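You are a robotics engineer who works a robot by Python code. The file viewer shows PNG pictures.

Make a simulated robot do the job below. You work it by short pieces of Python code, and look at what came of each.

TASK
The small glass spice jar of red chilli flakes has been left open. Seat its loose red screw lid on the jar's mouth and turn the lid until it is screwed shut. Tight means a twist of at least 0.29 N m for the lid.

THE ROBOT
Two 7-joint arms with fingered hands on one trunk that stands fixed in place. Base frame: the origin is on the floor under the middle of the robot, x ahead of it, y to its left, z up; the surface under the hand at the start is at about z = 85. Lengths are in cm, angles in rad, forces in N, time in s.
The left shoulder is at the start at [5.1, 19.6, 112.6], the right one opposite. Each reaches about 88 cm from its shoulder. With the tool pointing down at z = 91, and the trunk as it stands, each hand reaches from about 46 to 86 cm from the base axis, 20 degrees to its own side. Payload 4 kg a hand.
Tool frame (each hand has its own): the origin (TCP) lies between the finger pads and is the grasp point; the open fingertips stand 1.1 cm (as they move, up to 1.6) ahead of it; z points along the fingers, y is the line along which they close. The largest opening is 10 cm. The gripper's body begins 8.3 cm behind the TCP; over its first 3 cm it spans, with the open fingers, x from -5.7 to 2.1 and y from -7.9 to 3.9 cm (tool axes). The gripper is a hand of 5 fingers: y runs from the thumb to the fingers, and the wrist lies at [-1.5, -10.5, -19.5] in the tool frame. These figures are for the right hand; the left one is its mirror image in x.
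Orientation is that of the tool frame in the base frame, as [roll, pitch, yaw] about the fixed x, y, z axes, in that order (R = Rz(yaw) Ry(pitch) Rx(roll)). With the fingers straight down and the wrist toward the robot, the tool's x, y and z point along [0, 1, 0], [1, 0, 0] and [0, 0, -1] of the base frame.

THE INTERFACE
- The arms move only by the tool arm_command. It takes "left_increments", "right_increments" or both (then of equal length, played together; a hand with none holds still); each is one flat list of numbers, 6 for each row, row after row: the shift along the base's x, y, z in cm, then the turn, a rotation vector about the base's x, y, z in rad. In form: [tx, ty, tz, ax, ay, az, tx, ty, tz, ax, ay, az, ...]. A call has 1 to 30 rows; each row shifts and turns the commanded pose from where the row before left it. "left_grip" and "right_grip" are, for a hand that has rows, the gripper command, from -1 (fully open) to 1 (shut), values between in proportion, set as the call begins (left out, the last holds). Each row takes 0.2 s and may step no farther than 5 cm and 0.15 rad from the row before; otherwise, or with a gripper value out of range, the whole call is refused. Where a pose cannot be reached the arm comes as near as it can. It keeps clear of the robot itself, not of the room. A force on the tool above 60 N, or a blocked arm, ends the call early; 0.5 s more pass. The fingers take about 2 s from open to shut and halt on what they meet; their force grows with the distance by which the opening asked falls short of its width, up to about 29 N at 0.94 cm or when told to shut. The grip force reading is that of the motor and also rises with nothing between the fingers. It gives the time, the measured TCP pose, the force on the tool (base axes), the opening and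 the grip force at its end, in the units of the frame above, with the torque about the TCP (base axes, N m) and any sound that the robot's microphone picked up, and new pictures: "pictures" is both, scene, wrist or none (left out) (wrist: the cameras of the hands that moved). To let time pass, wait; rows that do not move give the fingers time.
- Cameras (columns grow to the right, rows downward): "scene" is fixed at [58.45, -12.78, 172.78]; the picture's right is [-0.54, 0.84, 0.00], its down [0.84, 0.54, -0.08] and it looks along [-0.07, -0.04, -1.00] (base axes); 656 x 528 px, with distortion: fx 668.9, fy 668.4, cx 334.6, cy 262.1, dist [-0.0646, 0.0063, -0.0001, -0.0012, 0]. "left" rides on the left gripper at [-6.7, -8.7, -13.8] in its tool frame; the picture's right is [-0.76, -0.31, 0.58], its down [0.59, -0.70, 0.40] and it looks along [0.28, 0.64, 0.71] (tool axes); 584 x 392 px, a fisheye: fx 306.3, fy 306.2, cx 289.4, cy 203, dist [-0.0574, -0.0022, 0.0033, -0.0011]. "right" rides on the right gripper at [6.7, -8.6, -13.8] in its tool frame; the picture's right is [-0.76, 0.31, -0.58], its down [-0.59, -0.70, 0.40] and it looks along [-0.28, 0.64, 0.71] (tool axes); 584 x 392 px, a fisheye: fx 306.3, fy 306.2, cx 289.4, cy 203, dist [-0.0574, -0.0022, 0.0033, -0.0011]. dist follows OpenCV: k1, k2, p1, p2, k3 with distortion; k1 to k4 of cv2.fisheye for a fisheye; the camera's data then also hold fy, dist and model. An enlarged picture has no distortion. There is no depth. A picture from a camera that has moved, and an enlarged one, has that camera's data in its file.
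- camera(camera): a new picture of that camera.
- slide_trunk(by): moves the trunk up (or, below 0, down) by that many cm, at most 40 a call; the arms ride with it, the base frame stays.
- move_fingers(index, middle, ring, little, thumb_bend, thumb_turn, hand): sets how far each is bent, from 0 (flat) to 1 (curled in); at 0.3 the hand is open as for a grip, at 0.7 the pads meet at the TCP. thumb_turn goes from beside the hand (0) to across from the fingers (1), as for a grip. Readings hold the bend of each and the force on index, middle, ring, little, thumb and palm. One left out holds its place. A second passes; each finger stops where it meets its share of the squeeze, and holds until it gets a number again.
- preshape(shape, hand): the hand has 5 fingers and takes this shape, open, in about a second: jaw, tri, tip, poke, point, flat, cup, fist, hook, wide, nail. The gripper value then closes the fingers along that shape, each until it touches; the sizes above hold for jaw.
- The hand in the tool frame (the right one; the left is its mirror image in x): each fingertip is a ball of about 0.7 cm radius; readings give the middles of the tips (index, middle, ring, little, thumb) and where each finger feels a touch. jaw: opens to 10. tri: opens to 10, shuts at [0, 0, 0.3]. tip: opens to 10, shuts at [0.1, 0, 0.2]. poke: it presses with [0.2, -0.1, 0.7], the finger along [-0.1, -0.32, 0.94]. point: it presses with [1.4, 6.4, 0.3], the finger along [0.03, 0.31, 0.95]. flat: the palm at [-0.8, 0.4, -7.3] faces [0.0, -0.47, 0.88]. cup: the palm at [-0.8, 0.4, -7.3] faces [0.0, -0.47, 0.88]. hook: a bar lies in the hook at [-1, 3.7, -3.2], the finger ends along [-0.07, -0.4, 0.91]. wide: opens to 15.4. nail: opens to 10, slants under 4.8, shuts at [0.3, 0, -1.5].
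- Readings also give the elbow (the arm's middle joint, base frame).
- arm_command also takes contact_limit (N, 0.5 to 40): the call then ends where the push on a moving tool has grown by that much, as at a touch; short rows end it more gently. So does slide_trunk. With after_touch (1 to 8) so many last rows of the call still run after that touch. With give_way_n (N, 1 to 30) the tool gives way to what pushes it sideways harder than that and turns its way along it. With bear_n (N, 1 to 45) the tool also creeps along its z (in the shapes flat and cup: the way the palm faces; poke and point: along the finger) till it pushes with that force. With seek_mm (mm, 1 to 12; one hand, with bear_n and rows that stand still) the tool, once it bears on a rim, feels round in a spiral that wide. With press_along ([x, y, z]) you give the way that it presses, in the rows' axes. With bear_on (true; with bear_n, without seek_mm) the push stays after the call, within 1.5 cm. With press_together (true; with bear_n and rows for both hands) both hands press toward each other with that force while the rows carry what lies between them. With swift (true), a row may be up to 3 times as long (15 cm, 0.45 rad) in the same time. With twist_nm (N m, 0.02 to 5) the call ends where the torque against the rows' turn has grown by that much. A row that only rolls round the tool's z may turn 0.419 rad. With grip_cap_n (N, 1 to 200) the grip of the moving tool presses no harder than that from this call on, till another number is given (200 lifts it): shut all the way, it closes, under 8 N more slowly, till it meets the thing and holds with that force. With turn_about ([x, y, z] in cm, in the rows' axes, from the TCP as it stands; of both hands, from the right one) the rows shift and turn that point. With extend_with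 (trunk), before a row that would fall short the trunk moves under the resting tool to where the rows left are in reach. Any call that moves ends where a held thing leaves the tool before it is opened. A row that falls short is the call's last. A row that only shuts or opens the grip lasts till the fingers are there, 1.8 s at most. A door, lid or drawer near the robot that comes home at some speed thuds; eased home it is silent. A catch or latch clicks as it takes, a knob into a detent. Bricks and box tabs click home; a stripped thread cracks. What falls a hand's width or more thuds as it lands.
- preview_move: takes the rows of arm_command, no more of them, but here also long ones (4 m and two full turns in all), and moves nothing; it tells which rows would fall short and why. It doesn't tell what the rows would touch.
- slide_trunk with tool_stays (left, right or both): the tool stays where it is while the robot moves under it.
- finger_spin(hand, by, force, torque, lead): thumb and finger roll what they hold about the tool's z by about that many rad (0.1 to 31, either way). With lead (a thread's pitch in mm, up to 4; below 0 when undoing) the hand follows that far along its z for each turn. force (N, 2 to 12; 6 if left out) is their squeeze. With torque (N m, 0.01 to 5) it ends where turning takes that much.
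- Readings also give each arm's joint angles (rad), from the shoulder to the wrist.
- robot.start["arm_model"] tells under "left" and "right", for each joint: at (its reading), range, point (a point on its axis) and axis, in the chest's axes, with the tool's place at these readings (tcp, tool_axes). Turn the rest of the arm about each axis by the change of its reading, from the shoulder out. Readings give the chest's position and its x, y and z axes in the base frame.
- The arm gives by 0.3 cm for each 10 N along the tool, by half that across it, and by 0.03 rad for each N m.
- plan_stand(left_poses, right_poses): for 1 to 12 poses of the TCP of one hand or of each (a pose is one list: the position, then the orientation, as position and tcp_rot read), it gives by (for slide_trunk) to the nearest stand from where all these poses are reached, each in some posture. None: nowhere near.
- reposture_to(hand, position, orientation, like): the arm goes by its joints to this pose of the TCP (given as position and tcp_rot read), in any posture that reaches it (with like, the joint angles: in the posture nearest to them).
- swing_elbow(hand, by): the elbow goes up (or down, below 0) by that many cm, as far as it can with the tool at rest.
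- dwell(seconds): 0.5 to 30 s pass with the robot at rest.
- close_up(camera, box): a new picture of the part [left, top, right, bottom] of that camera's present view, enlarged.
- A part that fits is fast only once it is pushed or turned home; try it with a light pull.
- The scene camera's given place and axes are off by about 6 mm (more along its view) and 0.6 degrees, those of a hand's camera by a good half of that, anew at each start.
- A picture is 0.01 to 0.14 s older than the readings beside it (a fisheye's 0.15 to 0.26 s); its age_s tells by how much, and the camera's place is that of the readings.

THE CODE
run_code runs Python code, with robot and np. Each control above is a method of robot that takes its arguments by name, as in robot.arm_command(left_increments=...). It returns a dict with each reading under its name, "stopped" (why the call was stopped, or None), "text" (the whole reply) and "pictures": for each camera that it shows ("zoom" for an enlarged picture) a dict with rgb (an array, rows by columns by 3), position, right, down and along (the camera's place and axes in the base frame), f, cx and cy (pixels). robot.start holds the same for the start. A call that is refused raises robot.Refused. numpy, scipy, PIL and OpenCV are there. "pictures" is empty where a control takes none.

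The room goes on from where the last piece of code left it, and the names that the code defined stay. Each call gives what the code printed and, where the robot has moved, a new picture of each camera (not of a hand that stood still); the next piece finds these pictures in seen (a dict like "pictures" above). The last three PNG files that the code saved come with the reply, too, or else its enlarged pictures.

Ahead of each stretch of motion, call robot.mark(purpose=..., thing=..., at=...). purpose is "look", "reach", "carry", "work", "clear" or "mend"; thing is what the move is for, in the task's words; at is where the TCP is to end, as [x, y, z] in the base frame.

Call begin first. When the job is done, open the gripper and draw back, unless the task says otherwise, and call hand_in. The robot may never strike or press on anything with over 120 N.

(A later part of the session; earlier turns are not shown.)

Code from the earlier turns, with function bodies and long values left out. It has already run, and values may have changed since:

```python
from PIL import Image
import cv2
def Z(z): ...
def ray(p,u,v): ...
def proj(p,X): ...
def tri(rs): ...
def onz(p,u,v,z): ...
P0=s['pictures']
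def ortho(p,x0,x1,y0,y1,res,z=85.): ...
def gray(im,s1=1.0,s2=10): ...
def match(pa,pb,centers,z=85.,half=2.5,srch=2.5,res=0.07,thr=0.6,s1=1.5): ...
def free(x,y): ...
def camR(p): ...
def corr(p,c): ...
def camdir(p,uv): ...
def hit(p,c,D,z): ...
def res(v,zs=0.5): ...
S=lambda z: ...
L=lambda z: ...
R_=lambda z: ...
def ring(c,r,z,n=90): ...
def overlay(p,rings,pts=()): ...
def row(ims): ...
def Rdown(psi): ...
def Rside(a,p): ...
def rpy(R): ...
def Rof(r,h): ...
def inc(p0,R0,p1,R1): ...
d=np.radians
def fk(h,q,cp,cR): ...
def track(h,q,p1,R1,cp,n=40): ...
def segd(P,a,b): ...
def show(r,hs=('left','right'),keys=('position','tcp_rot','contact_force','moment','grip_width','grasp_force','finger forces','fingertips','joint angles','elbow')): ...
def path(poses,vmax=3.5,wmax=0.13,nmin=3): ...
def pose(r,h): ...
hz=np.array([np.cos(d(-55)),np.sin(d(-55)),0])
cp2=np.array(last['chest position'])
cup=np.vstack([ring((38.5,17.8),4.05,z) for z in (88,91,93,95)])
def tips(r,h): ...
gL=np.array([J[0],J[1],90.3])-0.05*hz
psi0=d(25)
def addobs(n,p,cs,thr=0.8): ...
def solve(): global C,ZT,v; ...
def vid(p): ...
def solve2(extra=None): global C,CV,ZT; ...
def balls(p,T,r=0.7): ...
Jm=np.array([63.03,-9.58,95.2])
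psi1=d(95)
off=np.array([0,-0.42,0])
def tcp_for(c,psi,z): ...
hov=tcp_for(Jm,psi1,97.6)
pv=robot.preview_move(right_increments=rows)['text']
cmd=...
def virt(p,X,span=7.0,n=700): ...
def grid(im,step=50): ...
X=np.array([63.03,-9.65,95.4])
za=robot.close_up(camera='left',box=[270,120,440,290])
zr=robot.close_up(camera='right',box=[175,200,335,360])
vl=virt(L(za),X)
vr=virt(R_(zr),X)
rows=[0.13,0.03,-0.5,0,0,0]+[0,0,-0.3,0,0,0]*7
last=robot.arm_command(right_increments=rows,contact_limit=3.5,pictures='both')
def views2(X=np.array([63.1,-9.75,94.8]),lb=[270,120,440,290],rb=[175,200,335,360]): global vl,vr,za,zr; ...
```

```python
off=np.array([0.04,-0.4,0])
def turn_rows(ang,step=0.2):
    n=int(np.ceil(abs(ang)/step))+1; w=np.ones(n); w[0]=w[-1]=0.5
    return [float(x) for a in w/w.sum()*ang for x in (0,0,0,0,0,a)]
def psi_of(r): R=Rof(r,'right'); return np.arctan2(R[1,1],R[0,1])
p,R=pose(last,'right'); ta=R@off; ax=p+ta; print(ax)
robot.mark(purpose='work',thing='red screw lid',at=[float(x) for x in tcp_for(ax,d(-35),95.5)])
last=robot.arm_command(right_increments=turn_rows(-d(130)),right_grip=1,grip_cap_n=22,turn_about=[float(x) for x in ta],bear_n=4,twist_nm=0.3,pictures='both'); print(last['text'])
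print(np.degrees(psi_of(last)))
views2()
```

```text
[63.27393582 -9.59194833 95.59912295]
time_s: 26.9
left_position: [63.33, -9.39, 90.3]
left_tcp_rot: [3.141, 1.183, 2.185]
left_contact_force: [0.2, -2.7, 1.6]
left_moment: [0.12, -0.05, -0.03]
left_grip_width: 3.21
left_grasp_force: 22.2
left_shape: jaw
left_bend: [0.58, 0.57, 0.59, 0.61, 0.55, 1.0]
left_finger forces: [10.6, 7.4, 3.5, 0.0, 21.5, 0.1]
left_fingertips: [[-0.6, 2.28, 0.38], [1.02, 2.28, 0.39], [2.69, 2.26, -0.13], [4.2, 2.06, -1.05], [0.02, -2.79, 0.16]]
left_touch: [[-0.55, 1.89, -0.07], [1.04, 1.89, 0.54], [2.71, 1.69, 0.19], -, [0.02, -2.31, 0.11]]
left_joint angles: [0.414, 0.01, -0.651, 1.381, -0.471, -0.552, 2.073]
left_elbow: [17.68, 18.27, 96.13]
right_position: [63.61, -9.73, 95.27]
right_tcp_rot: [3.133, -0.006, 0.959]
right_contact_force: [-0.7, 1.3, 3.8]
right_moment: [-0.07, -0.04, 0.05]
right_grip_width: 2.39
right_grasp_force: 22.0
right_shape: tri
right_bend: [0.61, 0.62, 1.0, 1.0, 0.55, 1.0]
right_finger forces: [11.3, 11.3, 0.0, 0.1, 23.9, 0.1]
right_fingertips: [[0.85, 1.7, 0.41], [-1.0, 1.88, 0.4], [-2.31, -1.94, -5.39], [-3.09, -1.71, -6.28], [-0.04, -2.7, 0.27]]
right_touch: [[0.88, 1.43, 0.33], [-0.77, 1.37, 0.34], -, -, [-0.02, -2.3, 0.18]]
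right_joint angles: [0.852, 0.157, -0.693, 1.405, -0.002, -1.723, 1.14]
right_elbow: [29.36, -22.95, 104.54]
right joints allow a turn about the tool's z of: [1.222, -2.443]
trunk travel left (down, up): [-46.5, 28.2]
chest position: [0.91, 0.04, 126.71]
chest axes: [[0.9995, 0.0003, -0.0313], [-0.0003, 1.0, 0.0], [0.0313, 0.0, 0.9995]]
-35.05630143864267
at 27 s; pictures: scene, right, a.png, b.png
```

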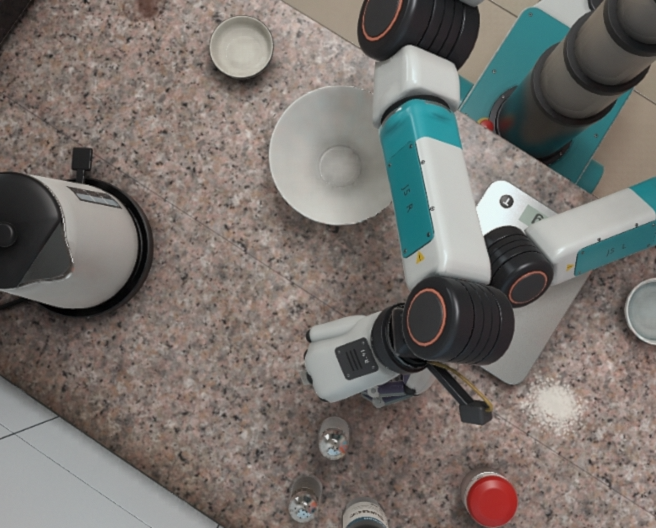

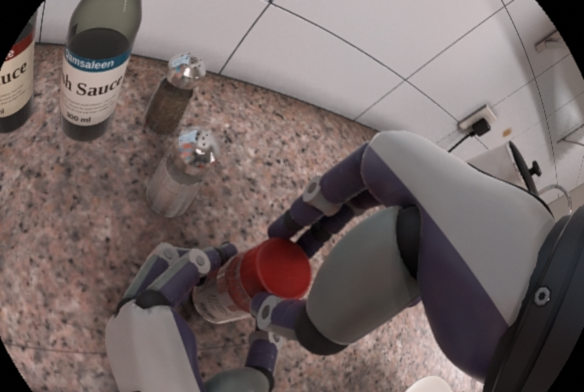

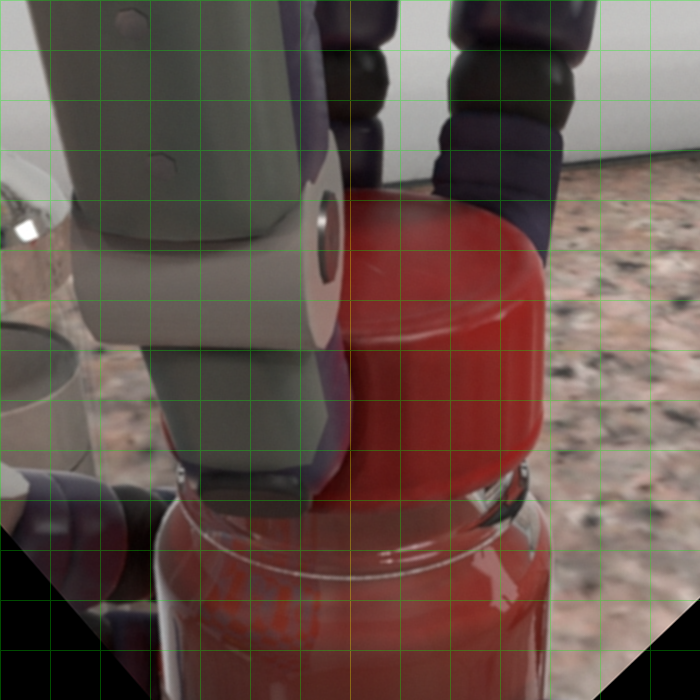

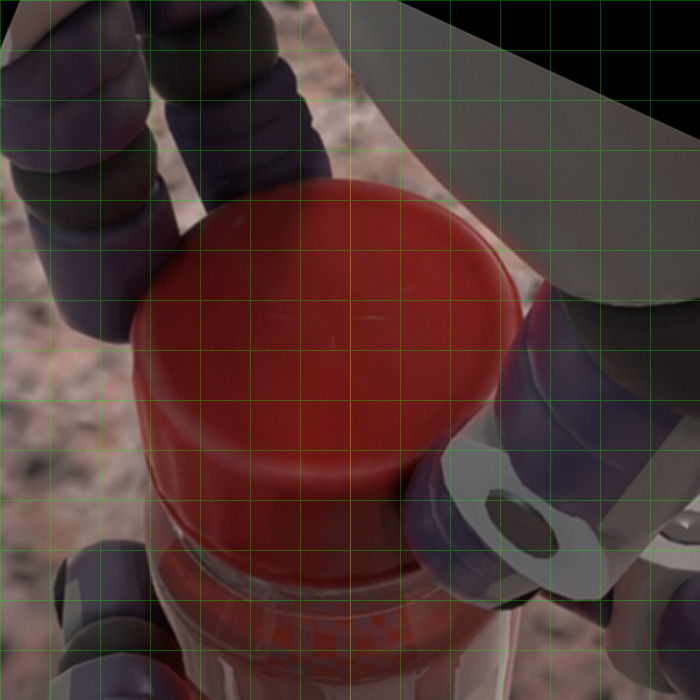

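```python
def wind_back(target=95):
    global last
    p,R=pose(last,'right'); ta=R@off; ang=d(target)-psi_of(last)
    last=robot.arm_command(right_increments=[0]*6+turn_rows(ang,0.3),right_grip=-0.15,turn_about=[float(x) for x in ta],pictures='none')
    print('back:',last['stopped'],last['time_s'],last['right_position'],np.degrees(psi_of(last)),last['right_contact_force'],last['right_grip_width'],last['right_finger forces'])
robot.mark(purpose='work',thing='red screw lid',at=[float(x) for x in tcp_for(ax,d(95),95.3)])
wind_back()
views2()
```

```text
back: None 30.4 [63.14, -9.2, 95.07] 95.41946272695368 [0.6, 0.7, 0.0] 5.79 [0.1, 0.0, 0.0, 0.0, 0.1, 0.0]
at 30 s; pictures: scene, right, a.png, b.png
```

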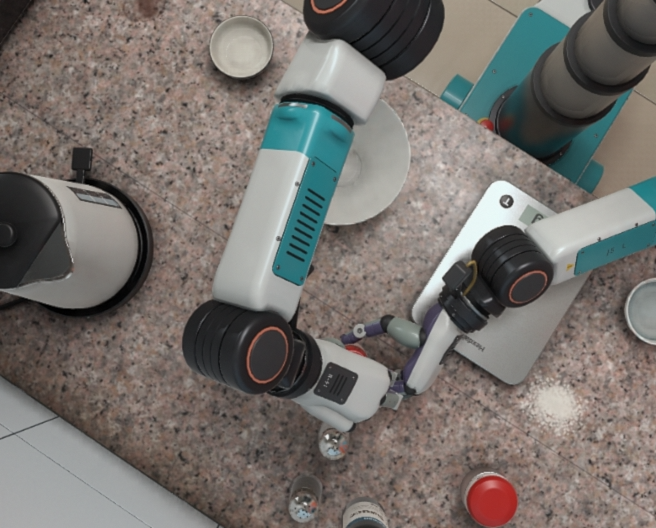

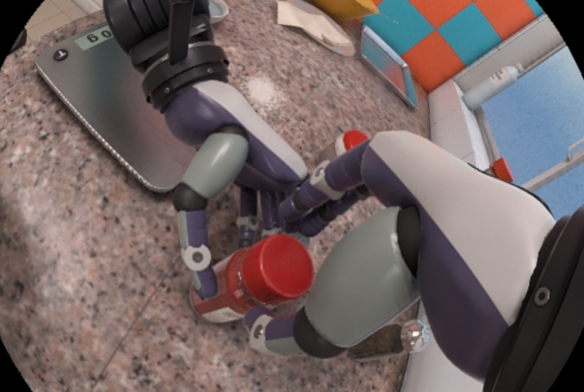

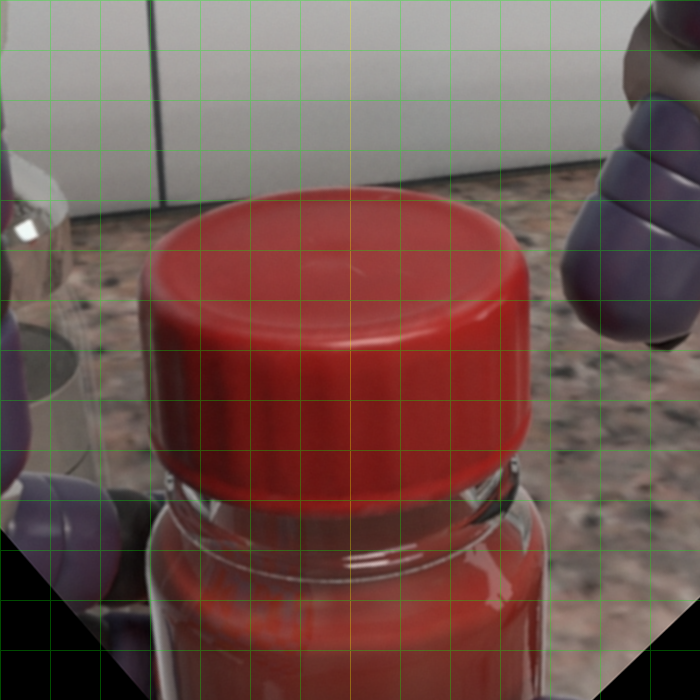

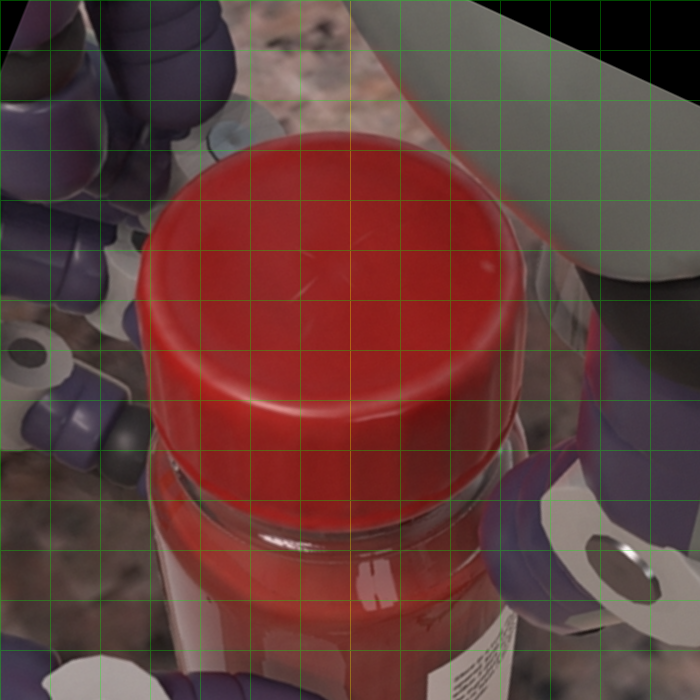

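```python
robot.mark(purpose='work',thing='red screw lid',at=[float(x) for x in tcp_for(ax,d(-35),95.1)])
p,R=pose(last,'right'); ta=R@off
last=robot.arm_command(right_increments=[0]*6+turn_rows(-d(130),0.16),right_grip=1,grip_cap_n=22,turn_about=[float(x) for x in ta],bear_n=3,twist_nm=0.22,pictures='both'); print(last['text'])
print(np.degrees(psi_of(last)))
views2()
```

```text
time_s: 35.9
left_position: [63.3, -9.39, 90.31]
left_tcp_rot: [-3.141, 1.183, 2.183]
left_contact_force: [-0.1, -0.9, 1.4]
left_moment: [0.08, -0.01, -0.18]
left_grip_width: 3.32
left_grasp_force: 21.6
left_shape: jaw
left_bend: [0.58, 0.57, 0.59, 0.61, 0.55, 1.0]
left_finger forces: [10.3, 7.6, 4.2, 0.0, 20.7, 0.0]
left_fingertips: [[-0.64, 2.32, 0.29], [1.02, 2.28, 0.39], [2.76, 2.13, 0.01], [4.2, 2.06, -1.05], [0.12, -2.76, 0.2]]
left_touch: [[-0.55, 1.91, 0.08], [1.0, 1.97, 0.43], [2.7, 1.69, 0.23], -, [0.1, -2.24, 0.16]]
left_joint angles: [0.414, 0.012, -0.651, 1.384, -0.461, -0.553, 2.066]
left_elbow: [18.07, 18.1, 95.58]
right_position: [63.48, -9.67, 94.99]
right_tcp_rot: [3.135, -0.004, 0.967]
right_contact_force: [-1.1, -0.1, 2.5]
right_moment: [-0.02, -0.01, 0.19]
right_grip_width: 2.4
right_grasp_force: 21.4
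right_shape: tri
right_bend: [0.63, 0.61, 1.0, 1.0, 0.58, 1.0]
right_finger forces: [10.0, 12.4, 0.0, 0.0, 22.9, 0.1]
right_fingertips: [[0.94, 1.65, 0.43], [-0.87, 1.77, 0.42], [-2.22, -1.99, -5.57], [-3.15, -1.72, -6.27], [-0.33, -2.66, 0.28]]
right_touch: [[0.86, 1.44, 0.27], [-0.74, 1.31, 0.38], -, -, [-0.22, -2.33, 0.29]]
right_joint angles: [0.846, 0.159, -0.693, 1.407, 0.0, -1.716, 1.131]
right_elbow: [29.51, -23.24, 105.17]
right joints allow a turn about the tool's z of: [1.222, -2.443]
trunk travel left (down, up): [-46.5, 28.2]
chest position: [1.0, 0.02, 126.69]
chest axes: [[0.9995, -0.0001, -0.0314], [0.0001, 1.0, 0.0001], [0.0314, -0.0001, 0.9995]]
-34.59649215361601
at 36 s; pictures: scene, right, a.png, b.png
```

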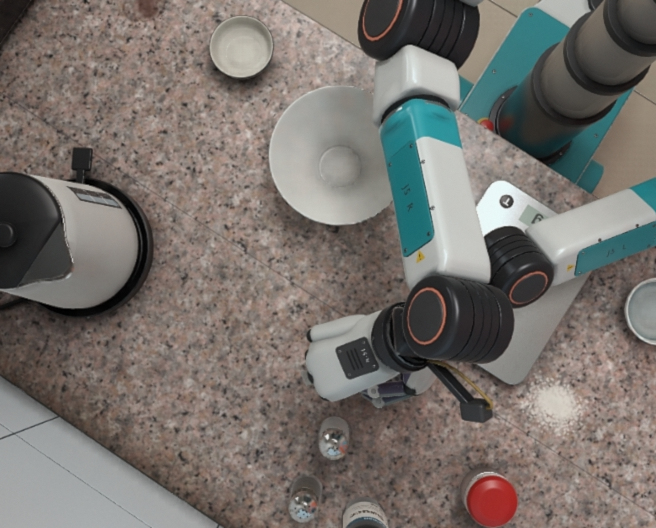

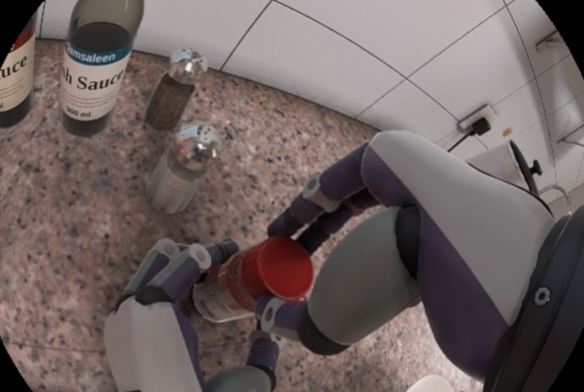

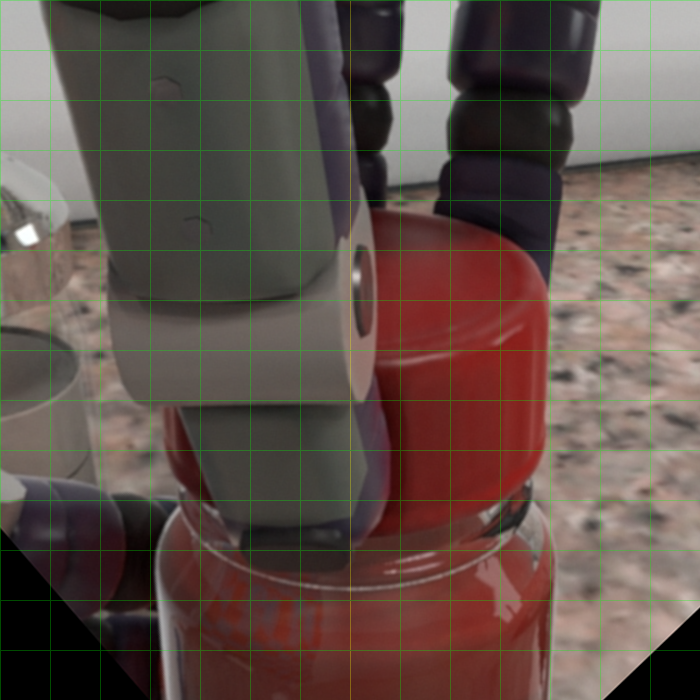

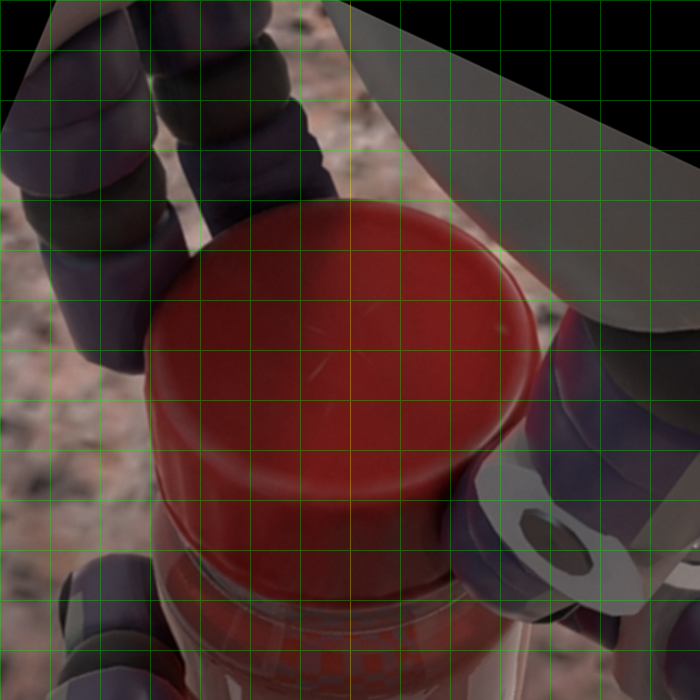

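```python
p,R=pose(last,'right'); off=np.array([-0.08,-0.38,0]); ta=R@off
rows=[0,0,0,0,0,-0.045]*11
pv=robot.preview_move(right_increments=rows)['text']; print(pv)
if 'every row' in pv:
    robot.mark(purpose='work',thing='red screw lid',at=[float(x) for x in tcp_for(ax,d(-55),95.0)])
    last=robot.arm_command(right_increments=rows,right_grip=1,grip_cap_n=28,turn_about=[float(x) for x in ta],bear_n=3,twist_nm=0.2,pictures='both'); print(last['text'])
    print(np.degrees(psi_of(last)))
    views2()
```

```text
every row is in reach
right fingertips at the last pose, as now bent (base frame): [[65.1, -10.8, 94.5], [63.4, -11.8, 94.5], [60.5, -9.0, 100.4], [59.8, -9.7, 101.2], [61.9, -7.5, 94.6]]
time_s: 38.3
left_position: [63.15, -9.32, 90.17]
left_tcp_rot: [-3.137, 1.182, 2.169]
left_contact_force: [1.7, 0.5, 2.1]
left_moment: [0.07, -0.02, -0.37]
left_grip_width: 3.43
left_grasp_force: 22.0
left_shape: jaw
left_bend: [0.58, 0.57, 0.58, 0.61, 0.55, 1.0]
left_finger forces: [11.5, 6.9, 4.6, 0.1, 19.4, 0.0]
left_fingertips: [[-0.65, 2.3, 0.45], [1.02, 2.28, 0.39], [2.76, 2.13, 0.01], [4.2, 2.06, -1.05], [0.02, -2.69, 0.17]]
left_touch: [[-0.65, 2.04, 0.28], [1.02, 1.9, 0.39], [2.53, 1.8, 0.27], -, [0.15, -2.27, 0.24]]
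left_joint angles: [0.422, 0.03, -0.661, 1.386, -0.429, -0.543, 2.054]
left_elbow: [18.14, 18.87, 95.73]
right_position: [63.33, -9.83, 95.09]
right_tcp_rot: [3.134, -0.001, 0.659]
right_contact_force: [-1.8, -0.8, 1.7]
right_moment: [-0.01, 0.05, 0.4]
right_grip_width: 2.16
right_grasp_force: 28.3
right_shape: tri
right_bend: [0.62, 0.61, 1.0, 1.0, 0.58, 1.0]
right_finger forces: [15.1, 15.2, 0.0, 0.0, 31.0, 0.1]
right_fingertips: [[0.91, 1.63, 0.42], [-0.4, 1.67, 0.45], [-2.22, -1.99, -5.57], [-3.15, -1.72, -6.27], [0.01, -2.77, 0.35]]
right_touch: [[0.83, 1.43, 0.31], [-0.46, 1.3, 0.51], -, -, [0.01, -2.39, 0.31]]
right_joint angles: [0.883, 0.058, -0.665, 1.272, -0.129, -1.85, 1.347]
right_elbow: [30.74, -19.63, 105.89]
right joints allow a turn about the tool's z of: [0.873, -2.793]
trunk travel left (down, up): [-46.4, 28.3]
chest position: [1.0, 0.03, 126.69]
chest axes: [[0.9995, 0.0003, -0.0315], [-0.0003, 1.0, 0.0], [0.0315, 0.0, 0.9995]]
stopped in row 8 (right hand): the torque grew by the amount asked; the commanded pose is now the measured one
-52.242516336171974
at 38 s; pictures: scene, right, a.png, b.png
```

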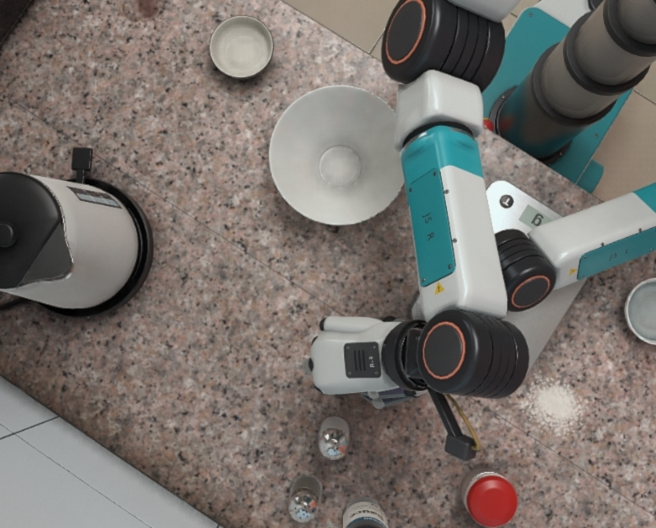

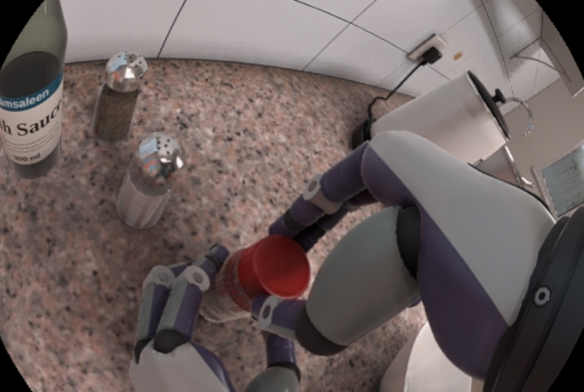

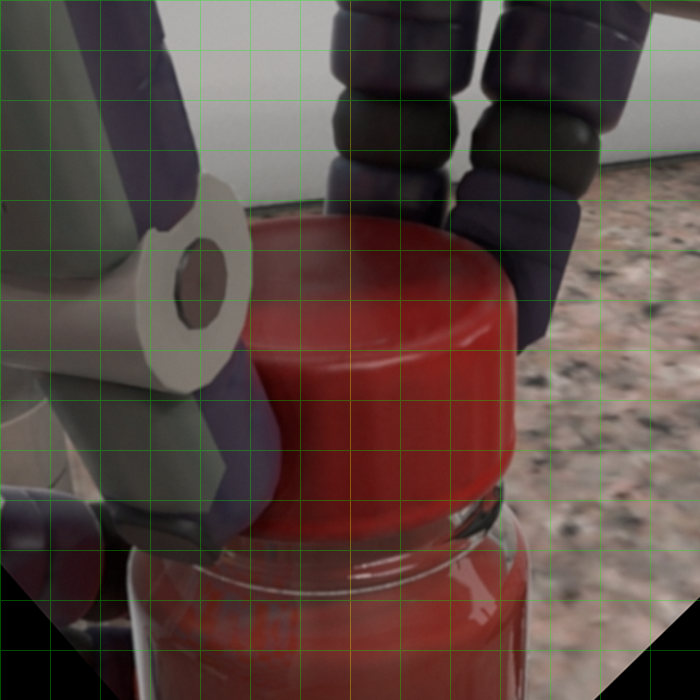

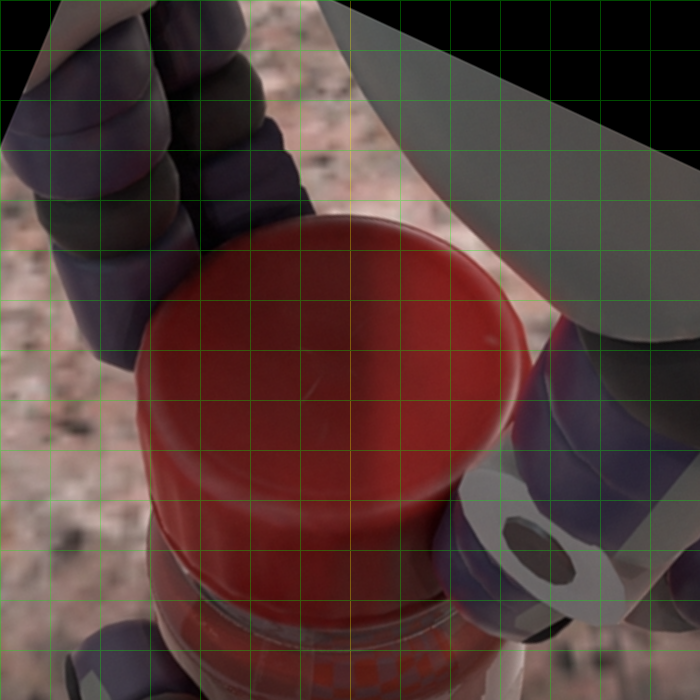

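```python
p,R=pose(last,'right'); endR=np.array([58.,-25.,108.])
robot.mark(purpose='clear',thing='red screw lid',at=[float(x) for x in endR])
rows=[0]*6+path([(p,R),(p+[0,0,5],R),(p+[-1,-4,10],Rdown(d(-35))),(endR,Rdown(0))],vmax=3.0)
pv=robot.preview_move(right_increments=rows)['text']; print(pv)
if 'every row' in pv:
    last=robot.arm_command(right_increments=rows,right_grip=-0.4,pictures='both'); show(last)
    za=robot.close_up(camera='left',box=[270,120,440,290]); vl=virt(L(za),np.array([63.2,-9.5,94.3]))
    Image.fromarray(grid(vl['rgb'])).save('a.png')
```

```text
every row is in reach
right fingertips at the last pose, as now bent (base frame): [[59.7, -24.1, 107.5], [59.7, -25.5, 107.5], [56.0, -27.3, 113.4], [56.3, -28.2, 114.2], [55.2, -24.9, 107.6]]
t 42.5 stopped None
  left position [63.17, -9.44, 90.27]
  left tcp_rot [-3.139, 1.183, 2.18]
  left contact_force [-1.2, -0.4, 1.8]
  left moment [0.01, 0.02, -0.01]
  left grip_width 3.33
  left grasp_force 21.9
  left finger forces [9.0, 7.2, 4.0, 0.0, 20.4, 0.0]
  left fingertips [[-0.5, 2.18, 0.32], [1.02, 2.28, 0.39], [2.71, 2.11, 0.09], [4.2, 2.06, -1.05], [0.0, -2.86, 0.2]]
  left joint angles [0.414, 0.019, -0.653, 1.388, -0.449, -0.55, 2.059]
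  left elbow [17.74, 18.31, 95.9]
  right position [58.04, -25.15, 108.01]
  right tcp_rot [-3.141, -0.006, 1.559]
  right contact_force [-0.3, -0.7, -0.2]
  right moment [0.01, 0.03, 0.02]
  right grip_width 7.07
  right grasp_force 0.0
  right finger forces [0.1, 0.0, 0.0, 0.0, 0.0, 0.0]
  right fingertips [[0.86, 4.17, 0.41], [-0.9, 4.04, 0.39], [-2.34, -1.65, -4.02], [-3.32, -1.6, -4.93], [-0.03, -4.21, 0.33]]
  right joint angles [0.792, 0.578, -0.312, 1.834, 0.588, -1.735, 0.419]
  right elbow [25.24, -37.6, 107.59]
at 43 s; pictures: scene, right, a.png
```

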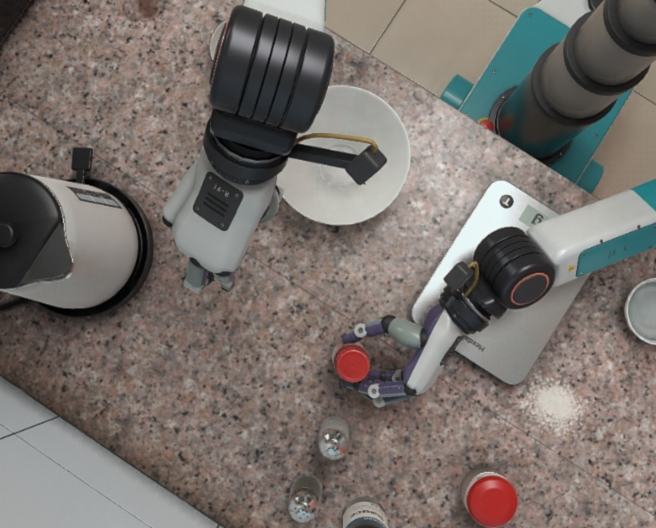

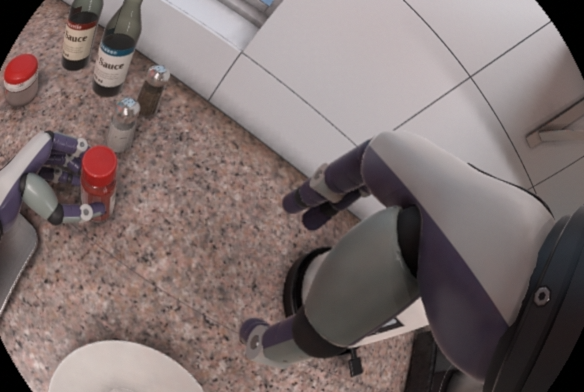

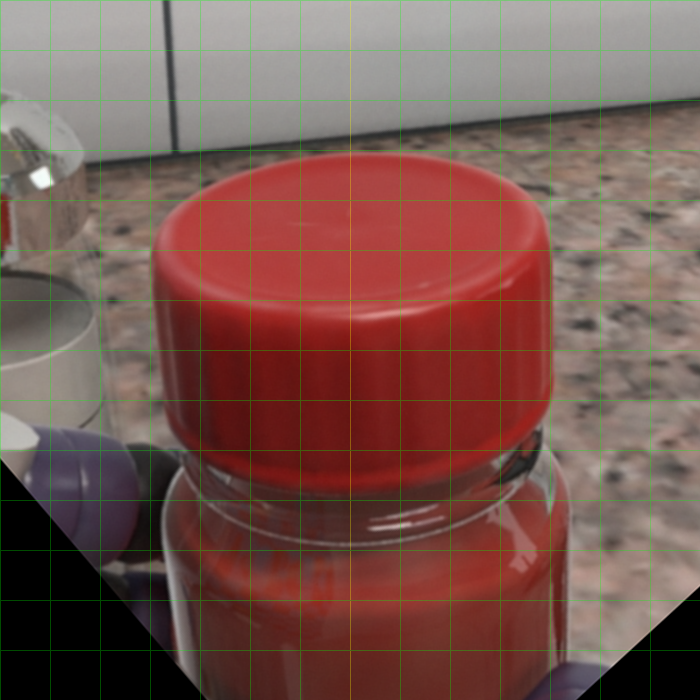

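```python
p,R=pose(last,'left'); endL=gL-7*hz+[0,0,13]
robot.mark(purpose='clear',thing='spice jar',at=[float(x) for x in endL])
rows=[0]*6+path([(p,R),(p-4.5*hz+[0,0,6.5],R),(endL,R)],vmax=2.5)
pv=robot.preview_move(left_increments=rows)['text']; print(pv)
pp,RR=p,R; q=last['left_joint angles']; cl=[]
for rw in np.array(rows).reshape(-1,6):
    pp=pp+rw[:3]; q,pts,e=track('left',q,pp,RR,cp2,n=3); cl.append(float(round(segd(cup,pts[3],pts[5]),1)))
print(cl)
if 'every row' in pv and min(cl)>6.5:
    last=robot.arm_command(left_increments=rows,left_grip=-0.55,pictures='both'); show(last,('left',))
    zf1=robot.close_up(camera='right',box=[62,130,140,235])
    zf2=robot.close_up(camera='scene',box=[295,320,405,410])
    Image.fromarray(row([virt(R_(zf1),np.array([63.2,-9.5,90.3]),span=12,n=584)['rgb'],Z(zf2)['rgb']])).save('a.png')
    sc=last['pictures']['scene']['rgb']
    Image.fromarray(row([P0['scene']['rgb'],sc,cv2.absdiff(P0['scene']['rgb'],sc)])).save('b.png')
```

```text
every row is in reach
left fingertips at the last pose, as now bent (base frame): [[61.2, -2.8, 103.7], [61.0, -2.3, 102.2], [60.4, -1.7, 100.8], [59.3, -0.4, 99.9], [57.0, -5.4, 103.3]]
[7.5, 7.2, 6.8, 6.7, 7.0, 7.7, 8.5, 9.2, 9.6]
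t 46.7 stopped None
  left position [59.05, -3.33, 103.44]
  left tcp_rot [-3.139, 1.184, 2.18]
  left contact_force [0.2, 0.0, 0.8]
  left moment [0.01, 0.03, 0.03]
  left grip_width 7.79
  left grasp_force 0.0
  left finger forces [0.1, 0.0, 0.0, 0.1, 0.0, 0.1]
  left fingertips [[-0.56, 4.56, 0.31], [1.21, 4.44, 0.42], [2.67, 4.59, 0.01], [4.36, 4.43, -1.6], [0.04, -4.62, 0.24]]
  left joint angles [0.457, 0.257, -0.674, 1.916, -0.136, -0.955, 1.932]
  left elbow [18.92, 26.65, 97.0]
at 47 s; pictures: scene, left, a.png, b.png
```

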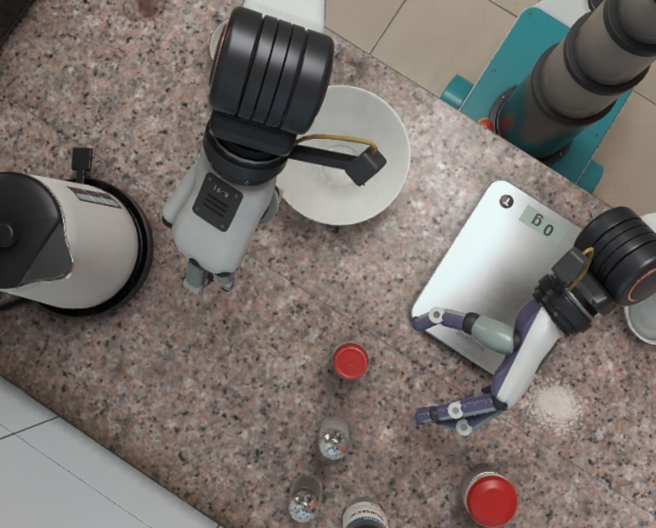

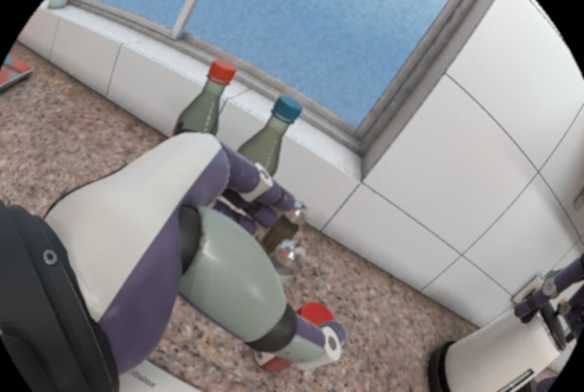

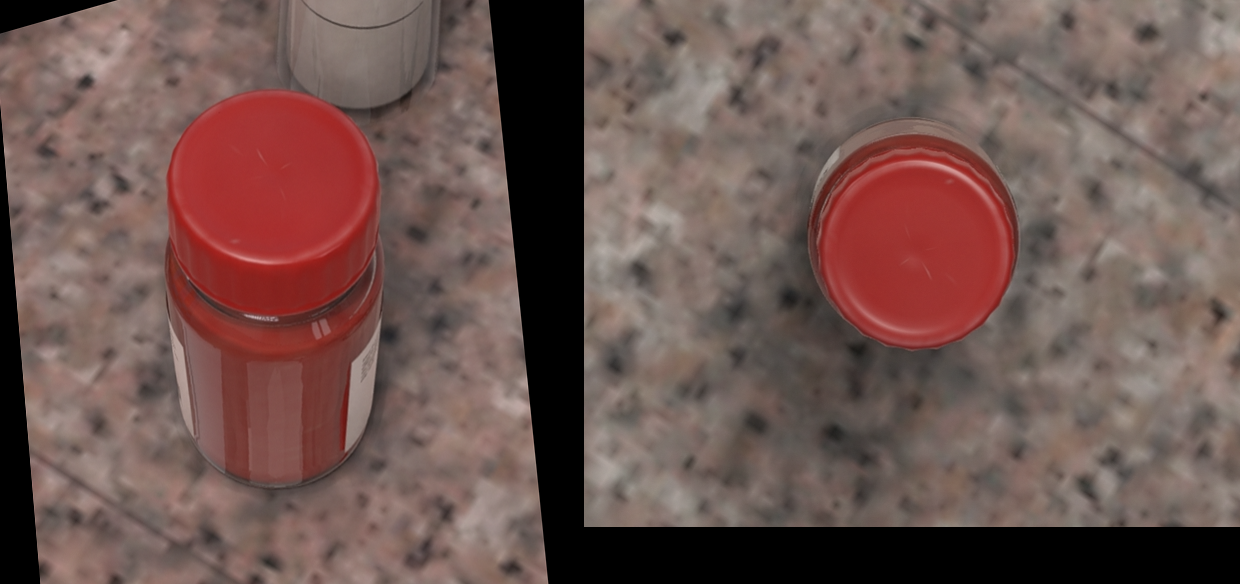

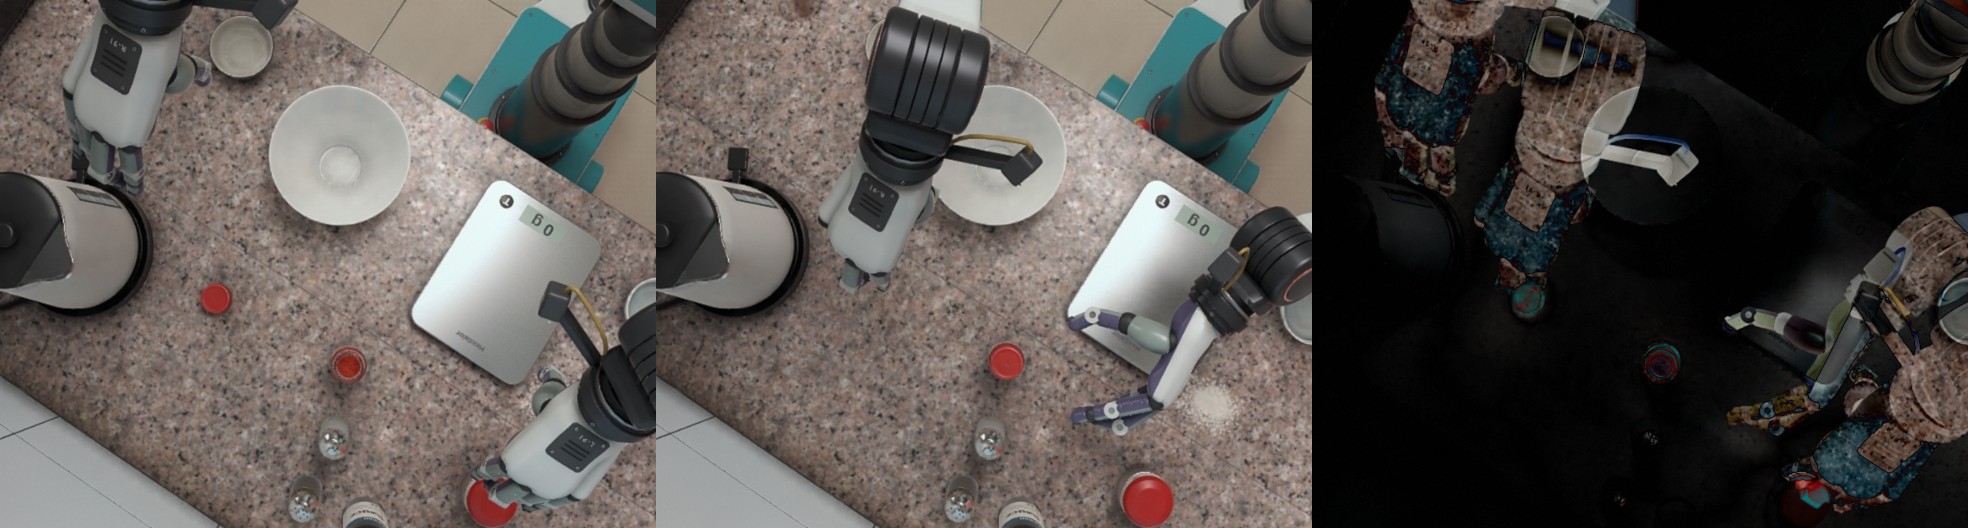

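Request:
hand_in()

```text
Handed in.
```

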